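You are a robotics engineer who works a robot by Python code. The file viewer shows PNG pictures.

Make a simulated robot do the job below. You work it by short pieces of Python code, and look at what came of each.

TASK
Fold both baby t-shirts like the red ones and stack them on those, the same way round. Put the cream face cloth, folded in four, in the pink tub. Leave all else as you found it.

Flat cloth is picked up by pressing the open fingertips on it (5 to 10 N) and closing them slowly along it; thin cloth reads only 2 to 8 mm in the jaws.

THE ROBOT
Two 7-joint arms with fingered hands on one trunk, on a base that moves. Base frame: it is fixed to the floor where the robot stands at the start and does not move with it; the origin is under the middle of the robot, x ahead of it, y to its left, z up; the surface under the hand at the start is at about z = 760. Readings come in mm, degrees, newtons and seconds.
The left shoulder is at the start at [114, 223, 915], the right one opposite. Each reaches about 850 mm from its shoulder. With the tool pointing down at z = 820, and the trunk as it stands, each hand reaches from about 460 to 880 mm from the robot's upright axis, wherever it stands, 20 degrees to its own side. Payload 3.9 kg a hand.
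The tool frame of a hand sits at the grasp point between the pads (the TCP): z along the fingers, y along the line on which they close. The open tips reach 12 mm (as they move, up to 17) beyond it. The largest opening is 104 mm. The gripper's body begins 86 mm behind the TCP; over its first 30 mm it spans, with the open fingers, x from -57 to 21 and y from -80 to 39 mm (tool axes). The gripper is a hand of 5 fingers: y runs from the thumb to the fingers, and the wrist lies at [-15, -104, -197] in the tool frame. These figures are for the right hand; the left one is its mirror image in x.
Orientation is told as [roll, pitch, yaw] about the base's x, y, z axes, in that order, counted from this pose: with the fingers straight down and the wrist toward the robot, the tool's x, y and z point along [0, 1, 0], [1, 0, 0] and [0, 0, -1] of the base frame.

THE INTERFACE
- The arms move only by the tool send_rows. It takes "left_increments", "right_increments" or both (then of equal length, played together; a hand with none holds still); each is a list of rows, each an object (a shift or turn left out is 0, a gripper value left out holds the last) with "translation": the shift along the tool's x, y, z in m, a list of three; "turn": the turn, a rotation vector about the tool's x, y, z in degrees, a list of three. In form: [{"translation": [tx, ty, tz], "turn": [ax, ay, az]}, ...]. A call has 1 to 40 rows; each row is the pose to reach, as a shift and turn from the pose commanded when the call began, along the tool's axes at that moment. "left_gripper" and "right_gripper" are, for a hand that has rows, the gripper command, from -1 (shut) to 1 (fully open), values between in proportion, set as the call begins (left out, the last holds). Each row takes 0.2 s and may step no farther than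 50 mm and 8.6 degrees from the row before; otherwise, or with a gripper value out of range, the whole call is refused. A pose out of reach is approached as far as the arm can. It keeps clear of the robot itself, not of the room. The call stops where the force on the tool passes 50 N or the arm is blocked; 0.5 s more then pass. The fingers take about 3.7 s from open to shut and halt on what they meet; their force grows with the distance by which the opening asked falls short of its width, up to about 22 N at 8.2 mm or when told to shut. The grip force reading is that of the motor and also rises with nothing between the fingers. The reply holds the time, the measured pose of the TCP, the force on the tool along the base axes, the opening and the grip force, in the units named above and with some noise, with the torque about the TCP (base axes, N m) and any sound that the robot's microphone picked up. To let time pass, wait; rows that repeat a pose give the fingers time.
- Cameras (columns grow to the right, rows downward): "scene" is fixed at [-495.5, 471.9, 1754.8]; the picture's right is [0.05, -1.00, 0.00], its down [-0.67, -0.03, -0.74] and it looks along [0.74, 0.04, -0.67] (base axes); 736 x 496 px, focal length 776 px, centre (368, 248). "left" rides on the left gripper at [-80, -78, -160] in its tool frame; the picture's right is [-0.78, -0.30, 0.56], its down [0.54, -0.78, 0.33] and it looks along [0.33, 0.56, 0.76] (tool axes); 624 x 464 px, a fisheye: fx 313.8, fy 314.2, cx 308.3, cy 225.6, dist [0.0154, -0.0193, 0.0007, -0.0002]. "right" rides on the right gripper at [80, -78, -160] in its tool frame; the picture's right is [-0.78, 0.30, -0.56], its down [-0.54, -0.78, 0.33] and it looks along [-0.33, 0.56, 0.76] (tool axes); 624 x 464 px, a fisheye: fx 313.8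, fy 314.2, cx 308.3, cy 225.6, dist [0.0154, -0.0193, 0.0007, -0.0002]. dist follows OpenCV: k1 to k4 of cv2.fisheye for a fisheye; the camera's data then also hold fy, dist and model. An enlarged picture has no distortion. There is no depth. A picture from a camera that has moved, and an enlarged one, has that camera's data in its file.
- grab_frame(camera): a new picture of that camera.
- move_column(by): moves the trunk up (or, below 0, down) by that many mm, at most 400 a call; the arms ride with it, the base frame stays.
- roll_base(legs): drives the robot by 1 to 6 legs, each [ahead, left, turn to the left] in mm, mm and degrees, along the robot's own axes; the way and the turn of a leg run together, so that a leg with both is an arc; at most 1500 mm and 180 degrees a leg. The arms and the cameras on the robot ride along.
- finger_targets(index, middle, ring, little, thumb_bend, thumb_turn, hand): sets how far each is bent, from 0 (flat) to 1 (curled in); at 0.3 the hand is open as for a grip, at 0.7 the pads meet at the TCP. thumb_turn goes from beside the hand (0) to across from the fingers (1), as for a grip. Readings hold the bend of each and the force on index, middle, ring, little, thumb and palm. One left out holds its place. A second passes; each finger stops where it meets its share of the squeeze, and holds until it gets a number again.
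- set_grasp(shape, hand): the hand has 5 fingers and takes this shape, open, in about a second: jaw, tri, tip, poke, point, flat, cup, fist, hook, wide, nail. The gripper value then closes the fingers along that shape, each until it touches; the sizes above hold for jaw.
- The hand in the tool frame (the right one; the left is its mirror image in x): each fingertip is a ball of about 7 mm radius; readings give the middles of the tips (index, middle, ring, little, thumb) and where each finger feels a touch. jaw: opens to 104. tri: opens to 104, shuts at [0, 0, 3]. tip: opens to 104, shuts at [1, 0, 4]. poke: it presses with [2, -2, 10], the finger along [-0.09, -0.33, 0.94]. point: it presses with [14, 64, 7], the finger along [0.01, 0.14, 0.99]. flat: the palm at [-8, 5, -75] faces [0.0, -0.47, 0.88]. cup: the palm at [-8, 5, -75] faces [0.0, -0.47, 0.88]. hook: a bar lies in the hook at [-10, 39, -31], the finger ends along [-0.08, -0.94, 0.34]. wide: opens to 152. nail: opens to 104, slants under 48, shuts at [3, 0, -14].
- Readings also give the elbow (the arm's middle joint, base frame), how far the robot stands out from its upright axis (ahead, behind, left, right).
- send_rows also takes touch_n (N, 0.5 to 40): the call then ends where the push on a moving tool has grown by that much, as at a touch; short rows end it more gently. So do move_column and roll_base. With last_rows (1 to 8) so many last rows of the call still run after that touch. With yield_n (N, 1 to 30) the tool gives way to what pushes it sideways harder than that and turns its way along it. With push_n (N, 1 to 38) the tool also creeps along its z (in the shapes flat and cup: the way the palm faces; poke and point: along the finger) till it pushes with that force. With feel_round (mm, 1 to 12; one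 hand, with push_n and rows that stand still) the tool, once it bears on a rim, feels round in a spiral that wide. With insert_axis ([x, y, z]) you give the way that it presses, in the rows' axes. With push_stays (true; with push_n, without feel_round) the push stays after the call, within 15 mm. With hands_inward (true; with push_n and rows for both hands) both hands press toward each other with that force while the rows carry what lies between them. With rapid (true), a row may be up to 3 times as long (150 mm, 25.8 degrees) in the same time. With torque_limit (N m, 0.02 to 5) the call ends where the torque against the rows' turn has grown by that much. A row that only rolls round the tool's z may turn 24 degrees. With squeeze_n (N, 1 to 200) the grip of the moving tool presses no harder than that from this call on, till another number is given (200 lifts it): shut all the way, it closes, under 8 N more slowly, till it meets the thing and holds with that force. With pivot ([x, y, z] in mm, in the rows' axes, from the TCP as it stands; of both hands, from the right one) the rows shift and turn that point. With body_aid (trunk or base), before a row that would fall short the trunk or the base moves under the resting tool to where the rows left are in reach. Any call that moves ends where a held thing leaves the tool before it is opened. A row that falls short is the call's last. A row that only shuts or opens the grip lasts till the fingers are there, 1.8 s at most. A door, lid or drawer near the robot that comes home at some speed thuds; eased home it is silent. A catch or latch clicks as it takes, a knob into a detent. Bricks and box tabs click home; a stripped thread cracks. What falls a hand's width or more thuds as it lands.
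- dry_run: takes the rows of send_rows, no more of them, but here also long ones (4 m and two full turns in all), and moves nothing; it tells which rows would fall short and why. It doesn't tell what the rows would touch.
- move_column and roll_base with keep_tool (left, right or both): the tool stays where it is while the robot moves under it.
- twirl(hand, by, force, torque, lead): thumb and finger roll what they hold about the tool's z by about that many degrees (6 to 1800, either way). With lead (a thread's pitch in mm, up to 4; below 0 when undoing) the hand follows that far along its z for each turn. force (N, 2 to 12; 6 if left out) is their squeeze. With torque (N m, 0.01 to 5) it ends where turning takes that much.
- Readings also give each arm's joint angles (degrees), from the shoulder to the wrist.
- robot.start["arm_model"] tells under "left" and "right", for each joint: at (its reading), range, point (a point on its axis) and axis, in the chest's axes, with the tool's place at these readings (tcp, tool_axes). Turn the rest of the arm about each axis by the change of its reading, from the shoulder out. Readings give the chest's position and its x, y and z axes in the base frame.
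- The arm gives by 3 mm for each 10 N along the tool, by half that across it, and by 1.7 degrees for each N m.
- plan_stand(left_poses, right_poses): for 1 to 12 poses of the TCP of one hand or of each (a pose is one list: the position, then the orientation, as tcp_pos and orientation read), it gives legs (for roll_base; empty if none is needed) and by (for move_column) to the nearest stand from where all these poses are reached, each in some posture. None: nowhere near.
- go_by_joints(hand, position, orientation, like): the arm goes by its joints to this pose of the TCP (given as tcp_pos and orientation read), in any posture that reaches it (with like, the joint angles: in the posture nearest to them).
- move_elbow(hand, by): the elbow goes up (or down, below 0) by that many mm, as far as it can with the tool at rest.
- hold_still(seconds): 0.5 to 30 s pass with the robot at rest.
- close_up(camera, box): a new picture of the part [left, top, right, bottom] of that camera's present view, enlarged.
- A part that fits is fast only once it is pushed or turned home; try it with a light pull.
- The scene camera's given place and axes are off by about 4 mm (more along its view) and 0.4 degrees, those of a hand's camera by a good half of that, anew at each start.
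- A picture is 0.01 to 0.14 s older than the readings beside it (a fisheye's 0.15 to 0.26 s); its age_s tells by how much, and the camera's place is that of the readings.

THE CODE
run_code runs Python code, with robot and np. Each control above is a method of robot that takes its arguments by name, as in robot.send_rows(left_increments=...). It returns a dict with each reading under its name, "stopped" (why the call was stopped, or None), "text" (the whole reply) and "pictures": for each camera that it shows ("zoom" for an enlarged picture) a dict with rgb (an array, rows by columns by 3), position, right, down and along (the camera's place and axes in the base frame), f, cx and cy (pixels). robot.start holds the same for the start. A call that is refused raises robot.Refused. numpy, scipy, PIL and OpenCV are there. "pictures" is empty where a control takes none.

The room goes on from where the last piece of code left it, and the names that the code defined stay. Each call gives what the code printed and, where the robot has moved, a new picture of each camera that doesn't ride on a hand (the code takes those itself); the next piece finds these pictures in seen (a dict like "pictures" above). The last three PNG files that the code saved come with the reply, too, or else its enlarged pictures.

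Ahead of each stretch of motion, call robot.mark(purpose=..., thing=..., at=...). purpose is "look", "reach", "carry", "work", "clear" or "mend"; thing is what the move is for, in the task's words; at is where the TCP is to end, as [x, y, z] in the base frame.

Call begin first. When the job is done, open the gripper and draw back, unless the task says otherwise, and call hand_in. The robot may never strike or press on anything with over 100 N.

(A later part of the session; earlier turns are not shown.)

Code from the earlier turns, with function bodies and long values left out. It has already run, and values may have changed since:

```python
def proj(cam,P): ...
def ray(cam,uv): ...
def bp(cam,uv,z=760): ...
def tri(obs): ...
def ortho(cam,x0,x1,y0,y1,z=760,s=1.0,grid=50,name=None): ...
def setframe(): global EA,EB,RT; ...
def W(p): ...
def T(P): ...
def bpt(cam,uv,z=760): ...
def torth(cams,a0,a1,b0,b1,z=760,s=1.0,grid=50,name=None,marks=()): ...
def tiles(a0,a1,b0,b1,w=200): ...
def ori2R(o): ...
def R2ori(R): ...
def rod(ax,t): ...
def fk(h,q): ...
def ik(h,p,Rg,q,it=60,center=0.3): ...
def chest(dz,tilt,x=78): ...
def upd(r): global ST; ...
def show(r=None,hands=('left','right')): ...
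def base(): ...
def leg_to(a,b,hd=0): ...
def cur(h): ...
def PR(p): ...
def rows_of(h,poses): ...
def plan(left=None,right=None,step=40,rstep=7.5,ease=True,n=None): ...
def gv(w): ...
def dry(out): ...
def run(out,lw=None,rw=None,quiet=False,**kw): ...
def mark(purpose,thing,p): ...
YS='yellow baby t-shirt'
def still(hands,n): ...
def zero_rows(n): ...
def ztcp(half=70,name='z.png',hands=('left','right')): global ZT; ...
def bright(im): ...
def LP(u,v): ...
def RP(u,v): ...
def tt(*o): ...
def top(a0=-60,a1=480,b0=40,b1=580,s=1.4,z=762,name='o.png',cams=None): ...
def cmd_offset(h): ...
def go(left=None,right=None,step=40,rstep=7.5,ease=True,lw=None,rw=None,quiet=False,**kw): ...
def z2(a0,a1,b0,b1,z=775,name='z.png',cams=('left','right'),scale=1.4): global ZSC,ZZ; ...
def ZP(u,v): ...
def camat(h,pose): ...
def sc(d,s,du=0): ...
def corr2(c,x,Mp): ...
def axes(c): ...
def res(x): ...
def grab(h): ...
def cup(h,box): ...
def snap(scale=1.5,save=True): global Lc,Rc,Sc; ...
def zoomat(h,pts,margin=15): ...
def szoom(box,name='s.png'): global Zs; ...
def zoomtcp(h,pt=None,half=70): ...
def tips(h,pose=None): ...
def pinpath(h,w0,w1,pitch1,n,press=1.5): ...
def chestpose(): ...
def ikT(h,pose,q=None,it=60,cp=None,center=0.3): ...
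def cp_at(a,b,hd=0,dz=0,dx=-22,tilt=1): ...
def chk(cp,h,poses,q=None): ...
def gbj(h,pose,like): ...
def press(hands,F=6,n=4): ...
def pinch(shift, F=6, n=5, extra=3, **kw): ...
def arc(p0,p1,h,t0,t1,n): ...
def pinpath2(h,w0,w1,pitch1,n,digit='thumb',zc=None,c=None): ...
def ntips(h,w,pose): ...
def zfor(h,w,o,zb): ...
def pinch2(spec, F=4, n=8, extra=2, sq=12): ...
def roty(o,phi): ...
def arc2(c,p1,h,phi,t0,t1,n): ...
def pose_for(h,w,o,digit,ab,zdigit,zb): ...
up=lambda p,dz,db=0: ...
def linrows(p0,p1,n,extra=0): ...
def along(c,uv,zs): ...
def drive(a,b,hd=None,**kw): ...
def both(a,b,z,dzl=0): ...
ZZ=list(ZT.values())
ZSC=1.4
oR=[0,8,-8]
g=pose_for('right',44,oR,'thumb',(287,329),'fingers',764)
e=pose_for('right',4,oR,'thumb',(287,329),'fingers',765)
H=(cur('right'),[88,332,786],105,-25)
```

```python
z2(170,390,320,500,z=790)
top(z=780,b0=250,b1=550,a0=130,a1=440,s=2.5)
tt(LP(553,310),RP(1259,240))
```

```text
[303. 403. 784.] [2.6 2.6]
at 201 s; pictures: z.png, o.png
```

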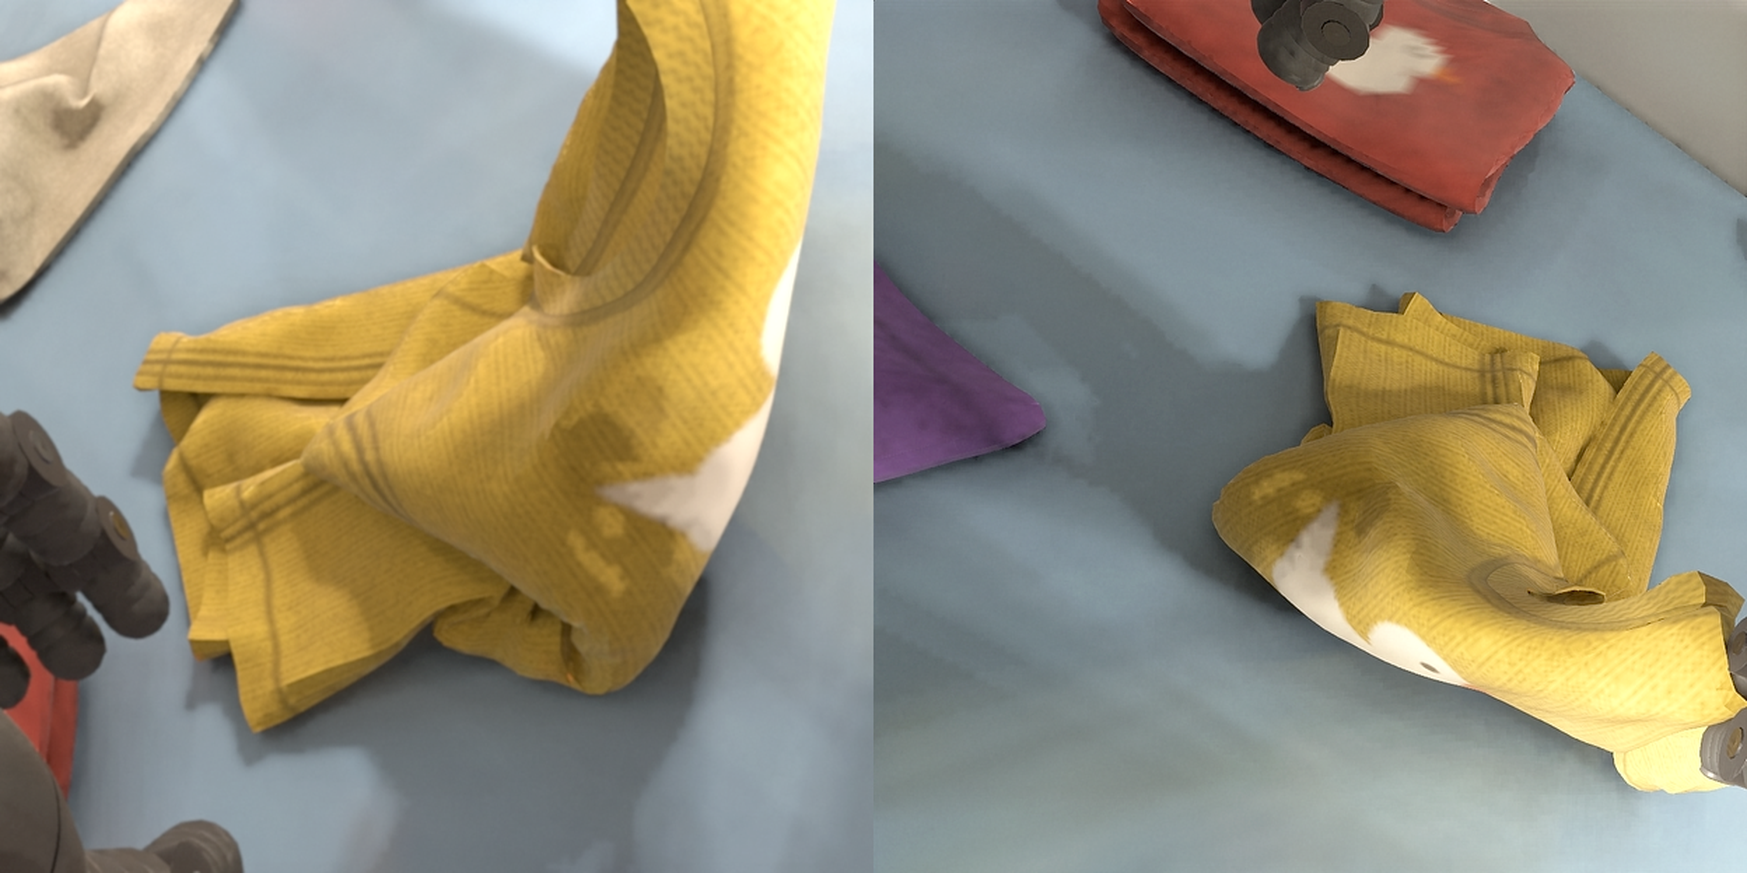

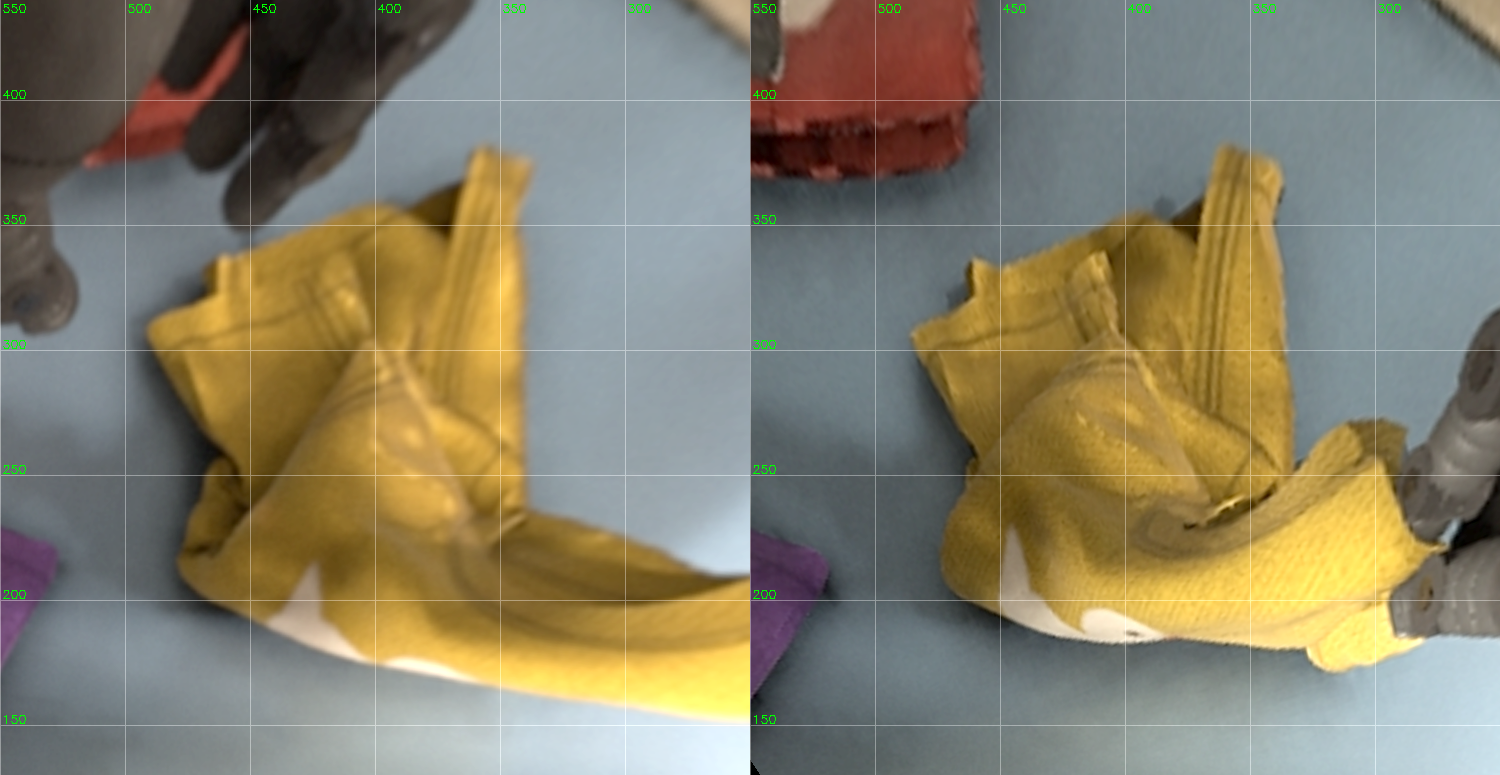

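```python
mark('mend',YS,[298,455,777])
r=go(left=[[296,462,815,0,0,-60],[298,456,777]],step=22,lw=22)
press(('left',),F=4,n=2); show(hands=('left',))
mark('mend',YS,[70,345,790])
r=go(right=[[115,345,868,0,-8,5],[68,350,815,0,-8,10]],step=18)
snap(); top(z=775,b0=250,b1=550,a0=20,a1=420,s=2.2)
```

```text
t 203.2 stopped None
left tab [298.1 456.6 776.5] ori [ -0.    0.1 -60. ] F [-0.2, -0.3, 0.7] w 20.5 gf 0.0 ff [0.0, 0.0, 0.0, 0.0, 0.0, 0.0] q [32, 29, -34, 82, 61, -65, -39]
t 203.8 stopped None
left tab [298.3 456.5 775.5] ori [  0.1   0.  -60.1] F [-0.5, -0.3, 2.1] w 20.5 gf 0.1 ff [0.1, 0.0, 0.1, 0.1, 0.0, 0.0] q [32, 28, -34, 82, 61, -65, -39]
t 206.8 stopped None
right tab [ 68.5 348.8 814.5] ori [-0.2 -8.2 10.4] F [0.4, 0.3, 0.1] w 0.0 gf 10.3 ff [0.1, 0.1, 0.0, 0.0, 0.0, 0.0] q [23, 13, -82, 122, -20, -98, 69]
at 207 s; pictures: scene, hands.png, o.png
```

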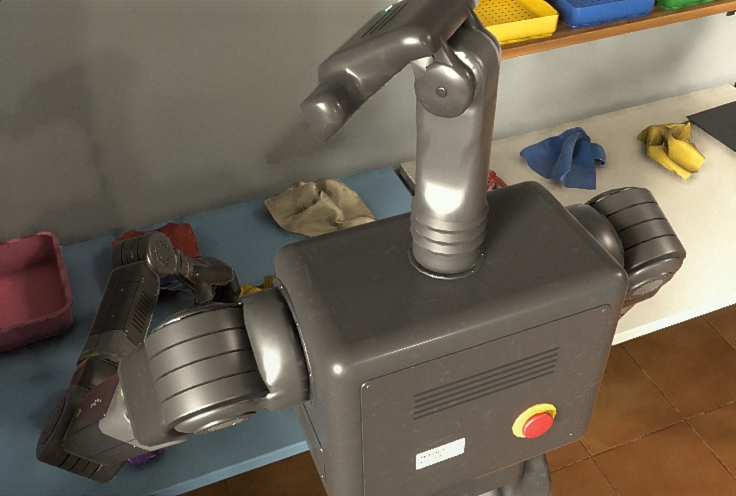

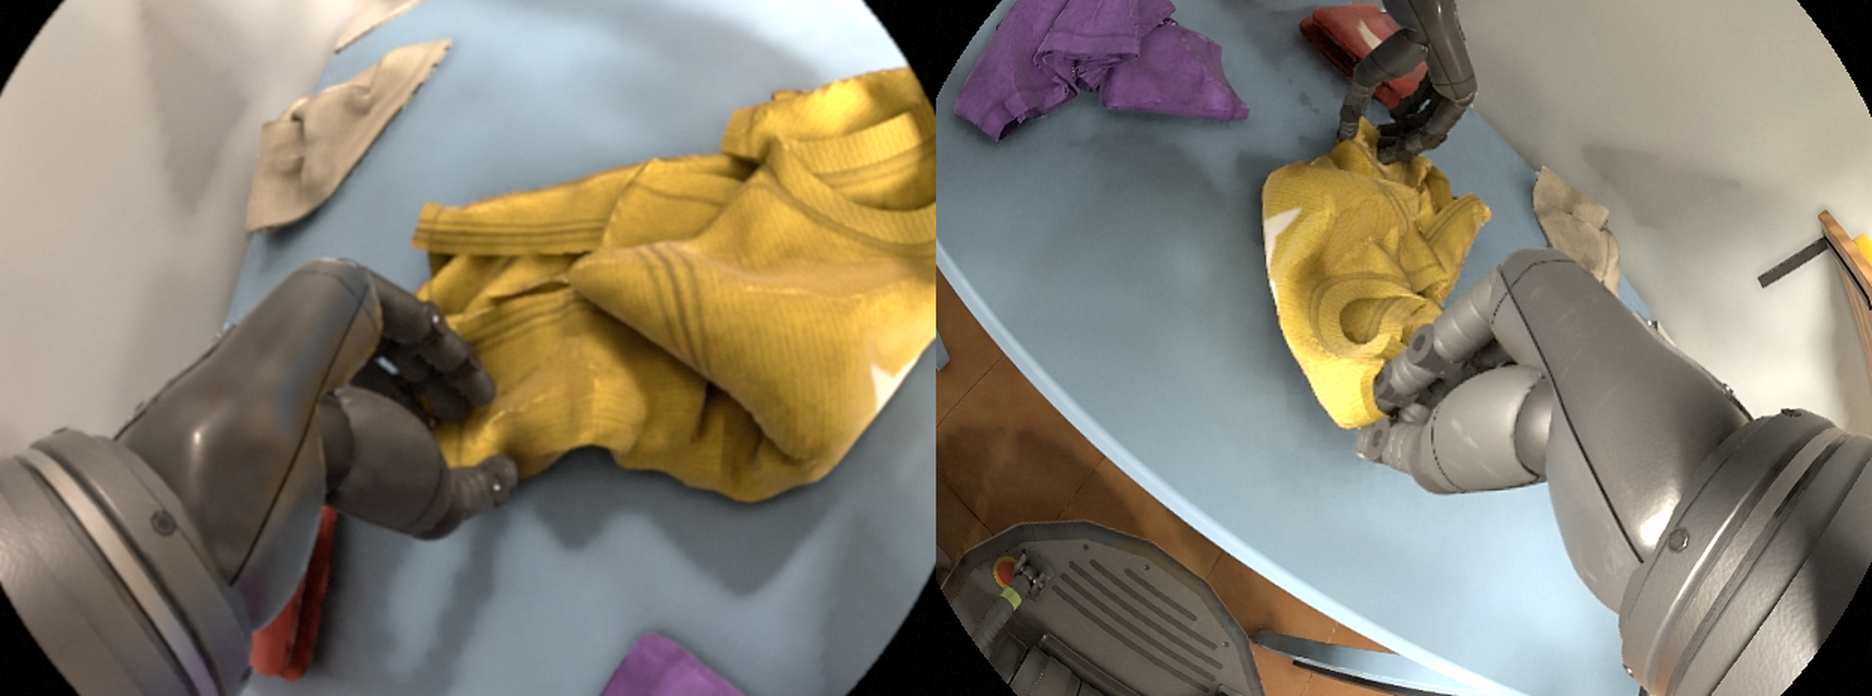

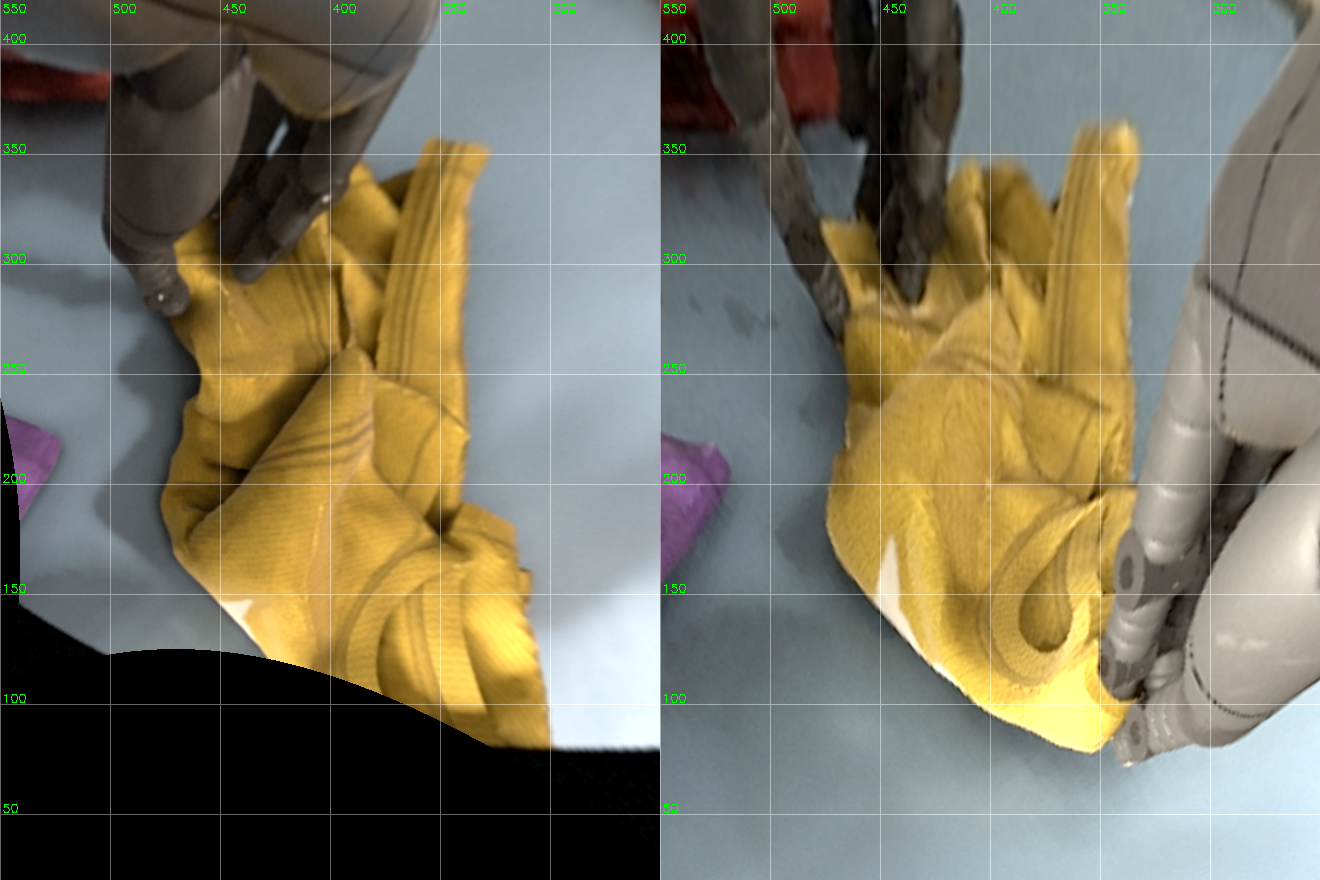

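```python
mark('mend',YS,[190,330,935])
r=go(left=[[296,460,810],[250,500,900,0,0,-45]],right=[[100,342,870],[190,328,935,0,-8,10]],step=22,lw=50)
snap(); z2(130,330,320,480,z=840)
```

```text
t 211.0 stopped None
left tab [250.5 500.  898.6] ori [ -0.1  -0.1 -45. ] F [-0.1, -0.4, -0.2] w 49.7 gf 0.1 ff [0.0, 0.0, 0.0, 0.0, 0.0, 0.0] q [28, 41, -25, 110, 58, -76, -10]
right tab [189.8 327.5 934.7] ori [ 0.1 -8.2  9.8] F [0.2, 0.0, -0.1] w 0.0 gf 10.0 ff [0.1, 0.0, 0.1, 0.0, 0.0, 0.0] q [39, 10, -61, 122, 3, -104, 55]
at 211 s; pictures: scene, hands.png, z.png
```

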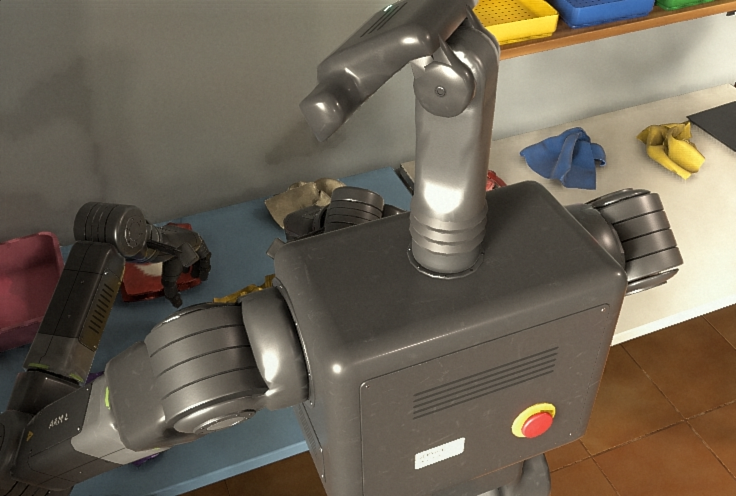

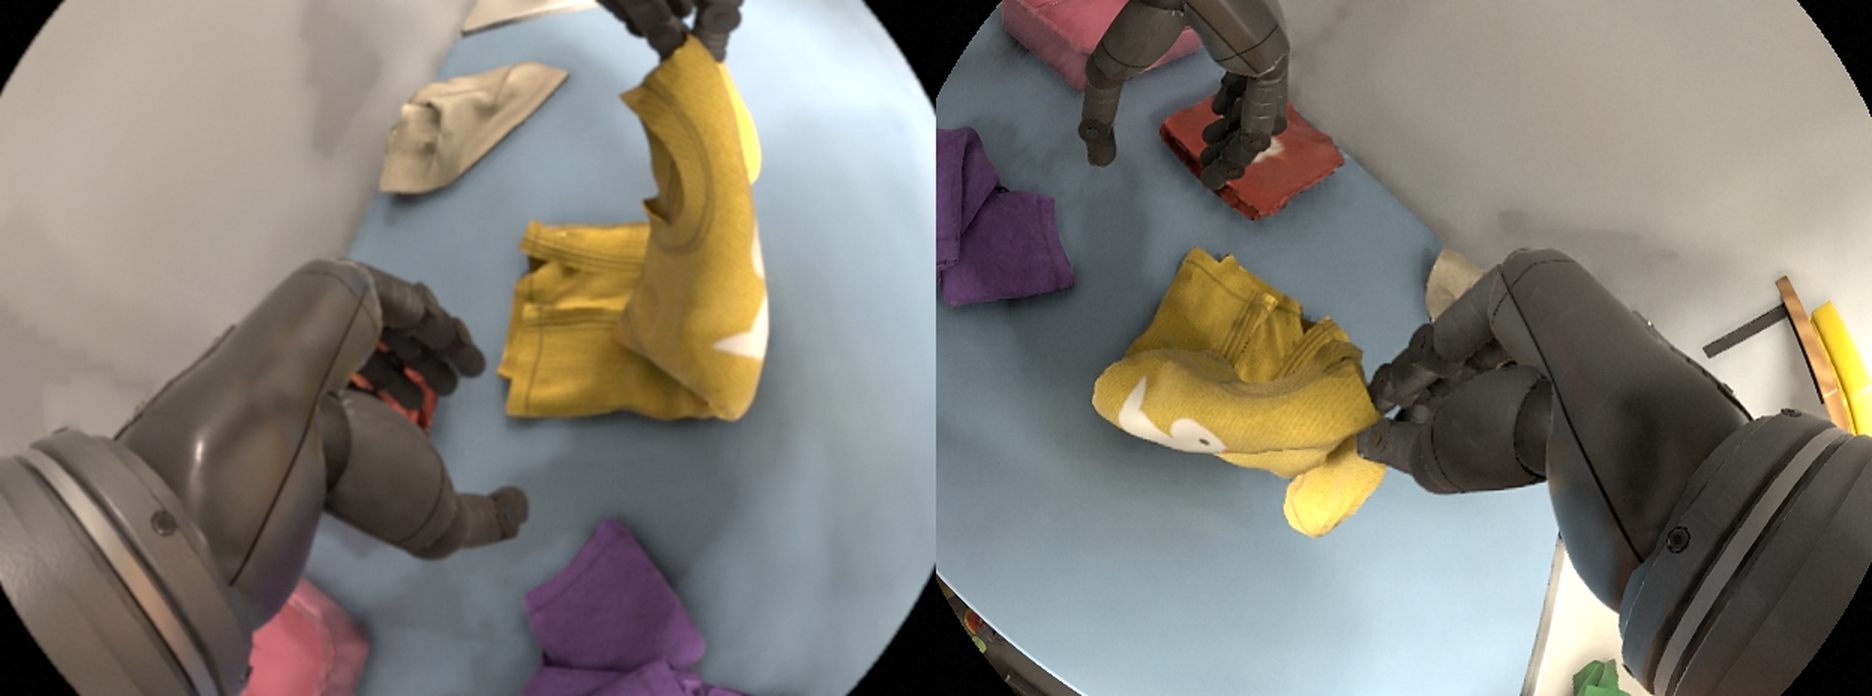

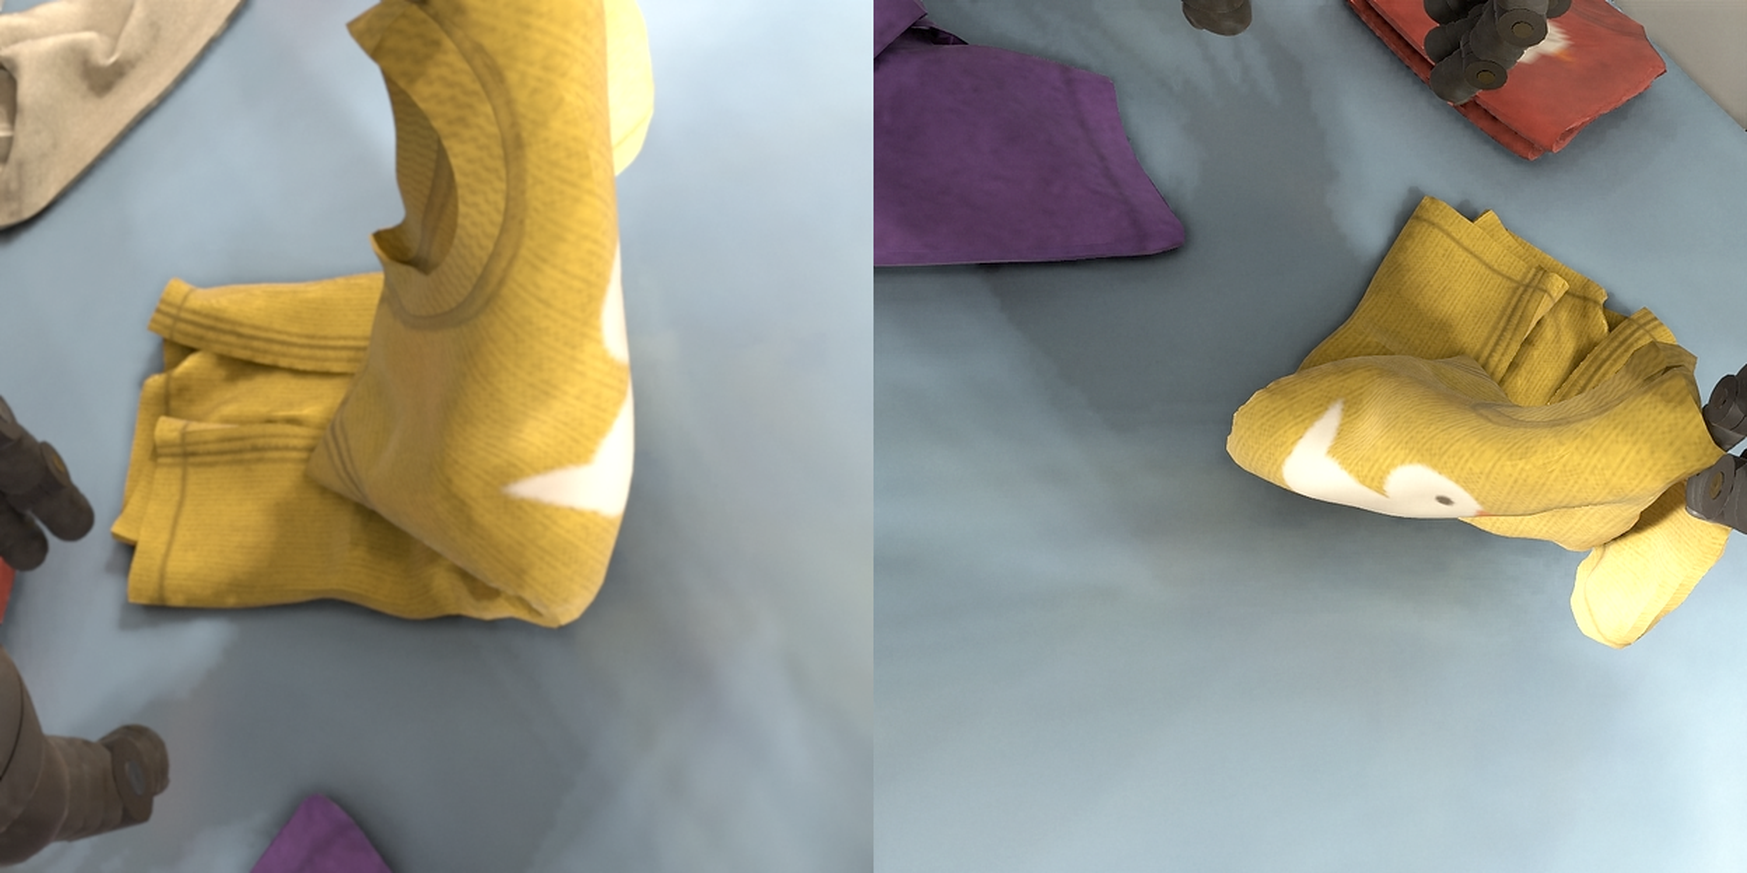

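```python
print(cur('left'),cur('right'),base())
snap()
```

```text
[ 2.50480363e+02  5.00012958e+02  8.98600000e+02 -1.00000000e-01
 -1.00000000e-01 -4.50000000e+01] [ 1.89768950e+02  3.27530801e+02  9.34700000e+02  1.00000000e-01
 -8.20000000e+00  9.80000000e+00] [-2.00723519e+02  2.99545237e+02  1.00000000e-01]
at 211 s; pictures: hands.png
```

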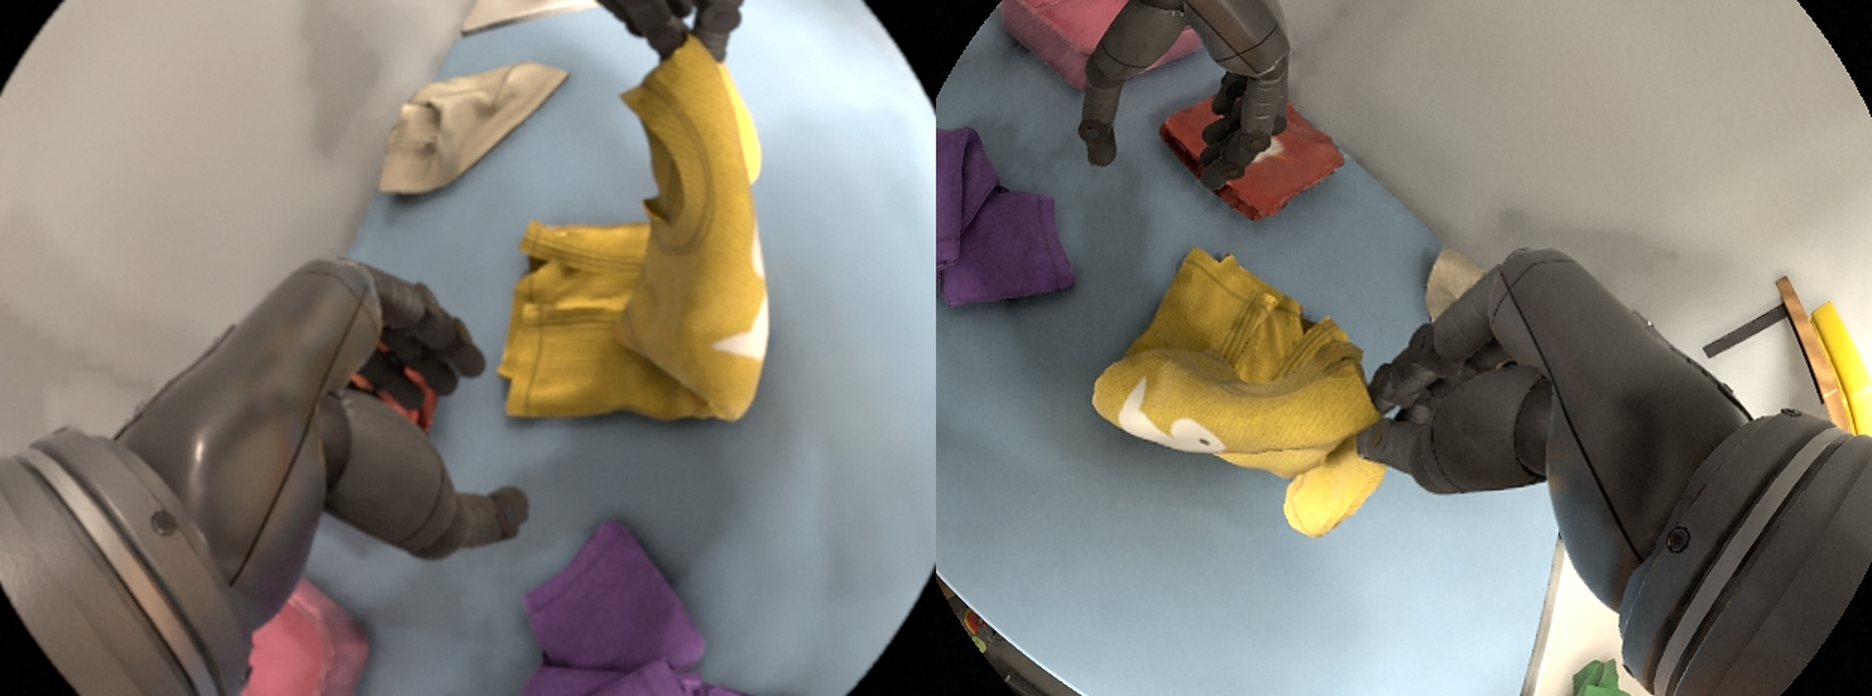

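```python
z2(150,370,280,480,z=830)
szoom([200,60,560,300])
```

```text
at 211 s; pictures: z.png, s.png
```

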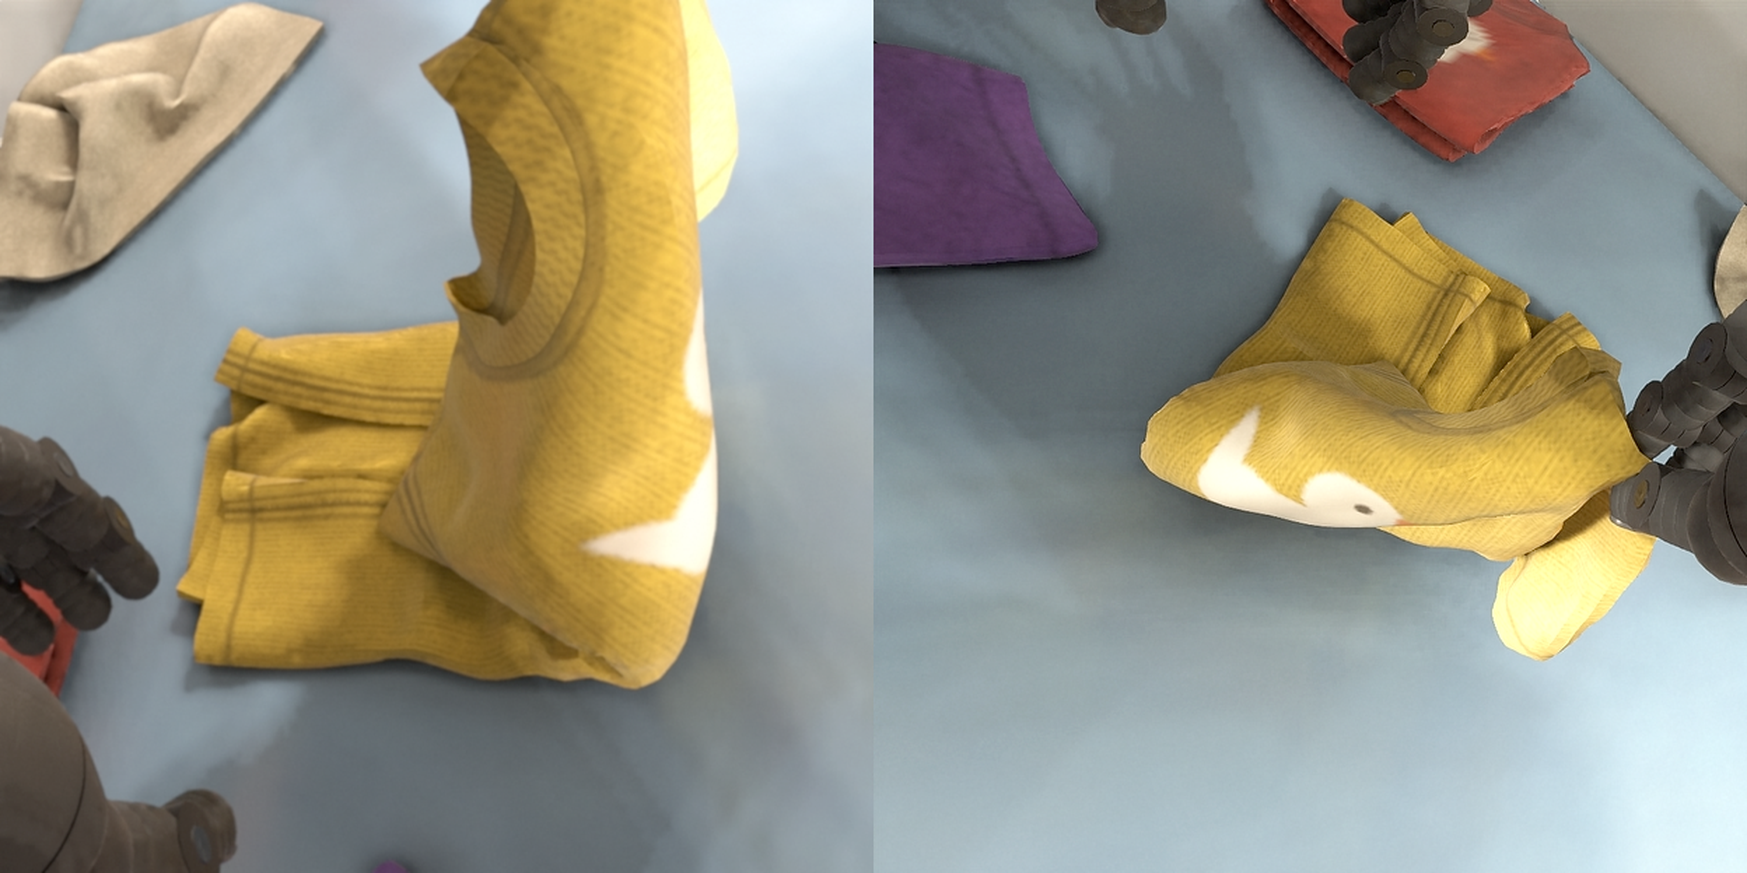

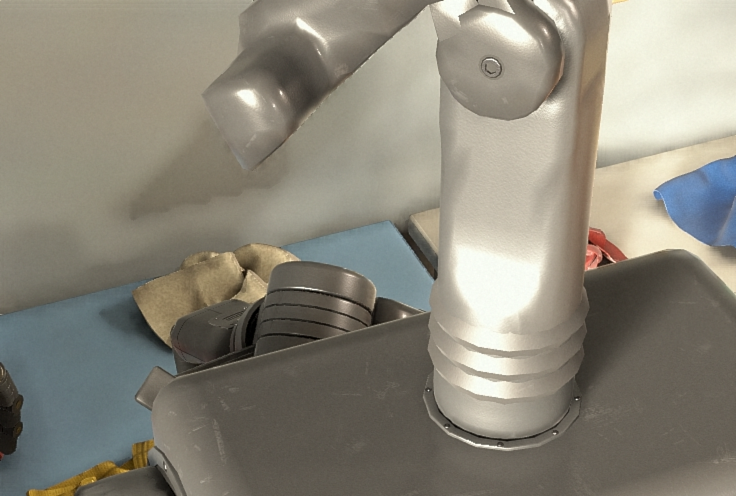

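```python
tt(ZP(583,546),ZP(1257,408))
tt(ZP(447,283),ZP(1392,364))
tt(ZP(421,65),ZP(1590,348))
tt(ZP(383,528),ZP(1300,364))
tt(ZP(196,661),ZP(1343,199))
tt(ZP(222,472),ZP(1490,285))
tt(ZP(640,686),ZP(1143,455))
for uv in [(447,283),(383,528),(470,375)]:
    print(uv,along(*ZP(*uv),[780,800,820,840,860,880]))
    c,u=ZP(*uv); pts=np.array([bpt(c,u,z) for z in (780,800,820,840,860,880)])
    q=ZZ[1]; print((proj(q,W(pts))*ZSC+[ZZ[0]['rgb'].shape[1]*ZSC,0]).round().tolist())
```

```text
[180. 424. 832.] [0.6 0.6]
[196. 397. 903.] [10.6 10.6]
[212. 360. 932.] [1.9 1.9]
[227. 427. 812.] [13.3 13.3]
[319. 483. 768.] [0.1 0.1]
[336. 399. 772.] [0. 0.]
[165. 447. 775.] [0.2 0.2]
(447, 283) [[259.0, 310.0, 780.0], [251.0, 323.0, 800.0], [242.0, 336.0, 820.0], [234.0, 350.0, 840.0], [225.0, 363.0, 860.0], [217.0, 376.0, 880.0]]
[[1555.0, 485.0], [1545.0, 468.0], [1534.0, 450.0], [1520.0, 428.0], [1505.0, 402.0], [1486.0, 372.0]]
(383, 528) [[254.0, 414.0, 780.0], [246.0, 420.0, 800.0], [237.0, 426.0, 820.0], [229.0, 432.0, 840.0], [221.0, 437.0, 860.0], [213.0, 443.0, 880.0]]
[[1376.0, 355.0], [1367.0, 339.0], [1356.0, 320.0], [1344.0, 298.0], [1330.0, 272.0], [1312.0, 241.0]]
(470, 375) [[240.0, 349.0, 780.0], [233.0, 360.0, 800.0], [225.0, 370.0, 820.0], [218.0, 381.0, 840.0], [211.0, 391.0, 860.0], [204.0, 402.0, 880.0]]
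[[1470.0, 464.0], [1460.0, 447.0], [1449.0, 427.0], [1436.0, 404.0], [1420.0, 378.0], [1402.0, 346.0]]
at 211 s; pictures: none, as the robot has not moved
```

```python
Z0=ZZ[:]; Z0s=ZSC
tg=[234,384,808,-12,10,-50]
for L in ([[248,425,890,-12,10,-50]],[[248,425,890,-12,10,-50],[236,388,860,-12,10,-50],tg]):
    print(dry(plan(left=L)))
mark('mend',YS,tg)
go(left=[[248,425,890,-12,10,-50]],lw=62)
snap(); z2(170,330,300,460,z=820)
```

```text
every row is in reach
left fingertips at the last pose, as now bent (base frame): [[413.0, 714.0, 881.0], [419.0, 730.0, 878.0], [426.0, 746.0, 878.0], [436.0, 759.0, 886.0], [357.0, 748.0, 892.0]]
every row is in reach
left fingertips at the last pose, as now bent (base frame): [[417.0, 672.0, 799.0], [423.0, 687.0, 796.0], [430.0, 703.0, 796.0], [440.0, 716.0, 804.0], [361.0, 705.0, 810.0]]
t 212.3 stopped None
left tab [248.4 425.3 890.2] ori [-12.1  10.5 -49.7] F [0.0, -0.6, 0.2] w 62.3 gf 0.0 ff [0.1, 0.1, 0.0, 0.0, 0.0, 0.1] q [40, 29, -34, 98, 62, -89, -5]
at 212 s; pictures: scene, hands.png, z.png
```

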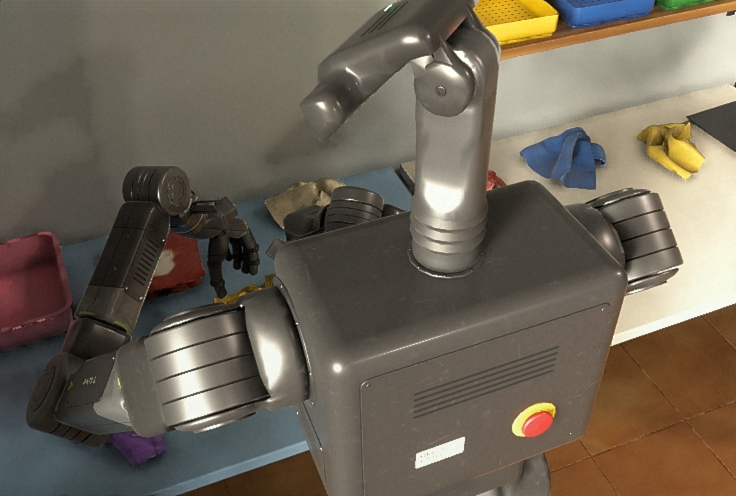

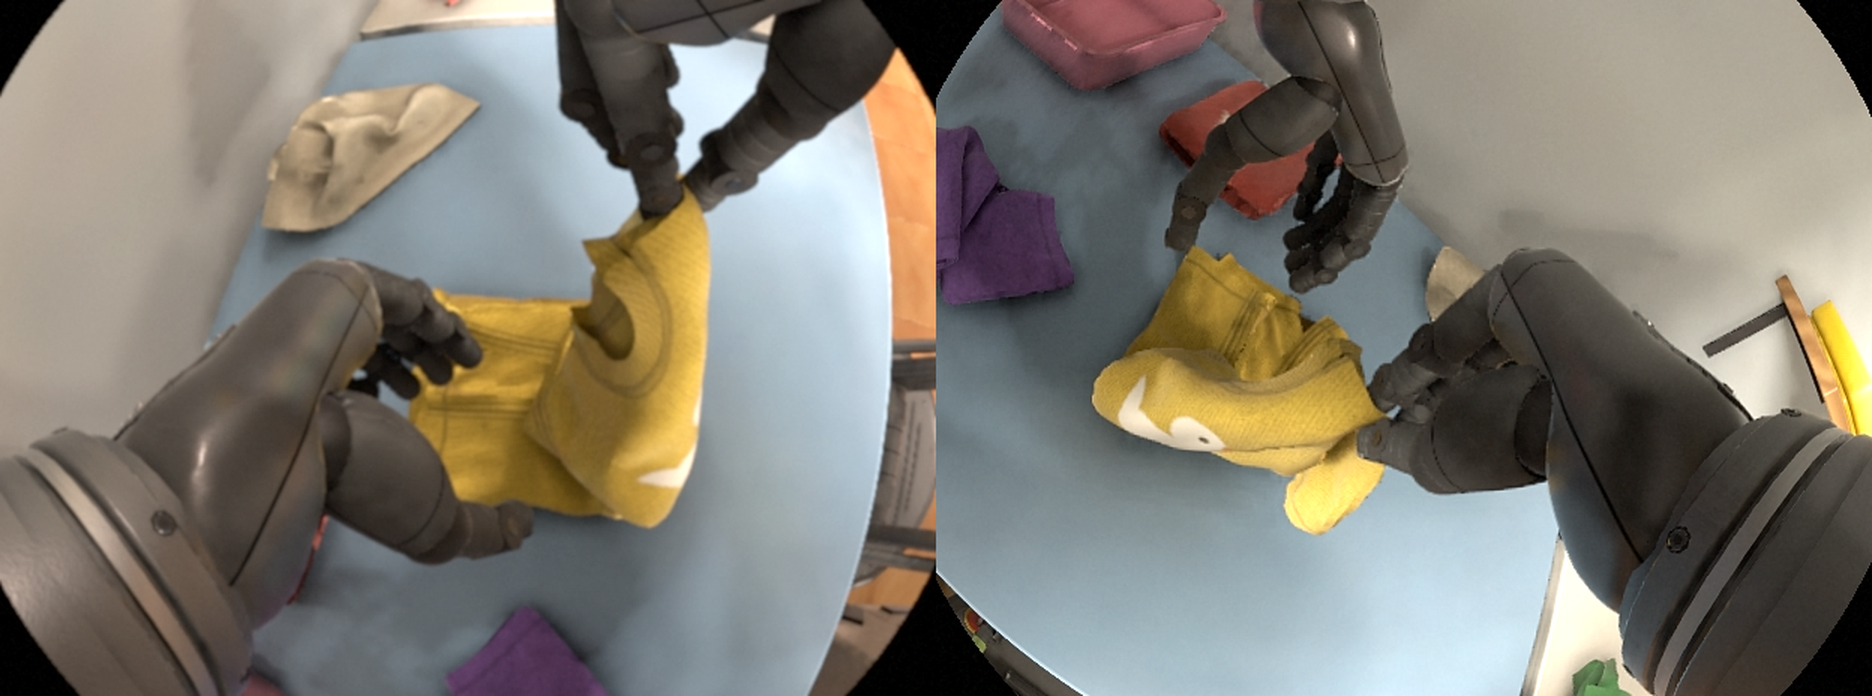

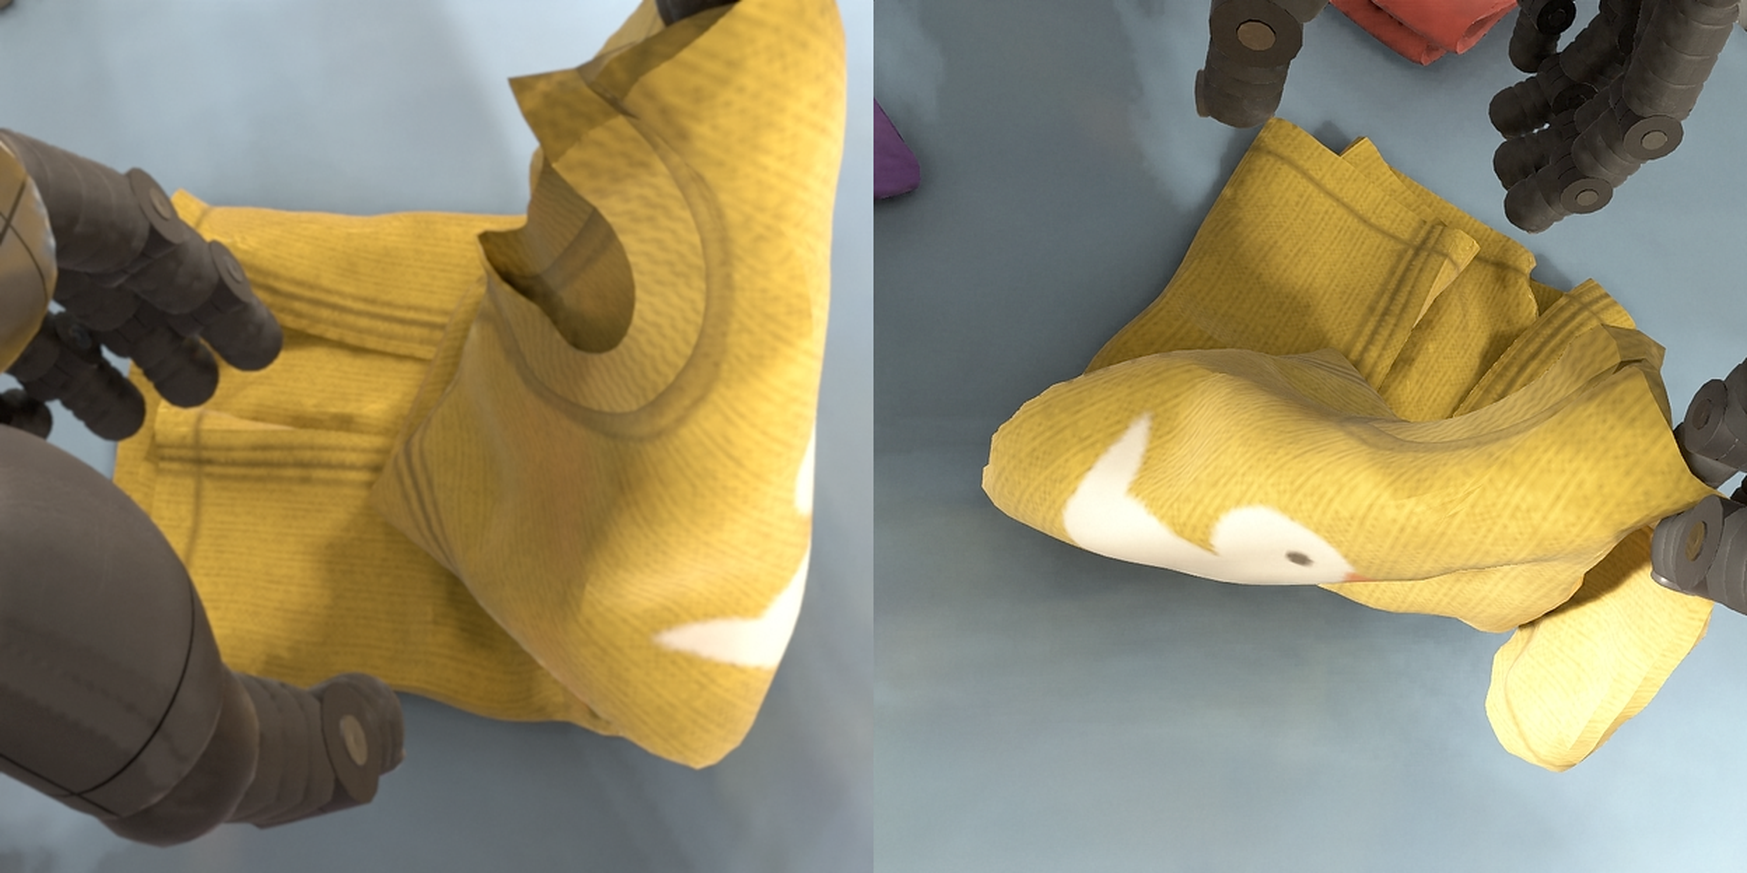

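```python
def P0(u,v): return (Z0[0],(u/Z0s,v/Z0s))
tt(P0(447,283),ZP(479,235))
tt(P0(421,65),ZP(510,78))
tt(P0(383,528),ZP(370,496))
tt(P0(583,546),ZP(655,638))
tt(P0(500,323),ZP(590,352))
tt(P0(500,378),ZP(620,438))
tt(P0(450,360),ZP(478,310))
print(tips('left',tg))
```

```text
[235. 347. 836.] [0.1 0.1]
[219. 350. 924.] [0.2 0.2]
[261. 410. 764.] [0.4 0.4]
[179. 425. 835.] [0.1 0.1]
[204. 378. 867.] [2.1 2.1]
[196. 396. 873.] [4.1 4.1]
[237. 359. 809.] [0.9 0.9]
[[250.9 351.7 798.7]
 [264.3 362.6 795.5]
 [278.1 373.5 795.3]
 [294.1 381.  804.5]
 [208.1 414.1 811.5]]
at 212 s; pictures: none, as the robot has not moved
```

```python
mark('mend',YS,[90,290,910])
go(right=[[140,308,932,0,-10,10],[90,290,910,0,-12,10]],left=[[225,440,900,-10,5,-45],[200,450,905,-8,0,-40]],step=30)
snap(); z2(60,300,260,480,z=820)
```

```text
t 214.5 stopped None
left tab [200.2 450.2 904.1] ori [ -7.9  -0.5 -40.2] F [-0.1, -0.8, 0.0] w 62.3 gf 0.1 ff [0.0, 0.0, 0.0, 0.0, 0.0, 0.1] q [24, 39, -25, 120, 56, -79, 5]
right tab [ 88.9 290.1 910.5] ori [  0.2 -11.8  10.1] F [0.3, 0.1, 0.0] w 0.0 gf 10.2 ff [0.0, 0.0, 0.0, 0.1, 0.0, 0.1] q [29, 19, -74, 140, -13, -108, 62]
at 214 s; pictures: scene, hands.png, z.png
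```

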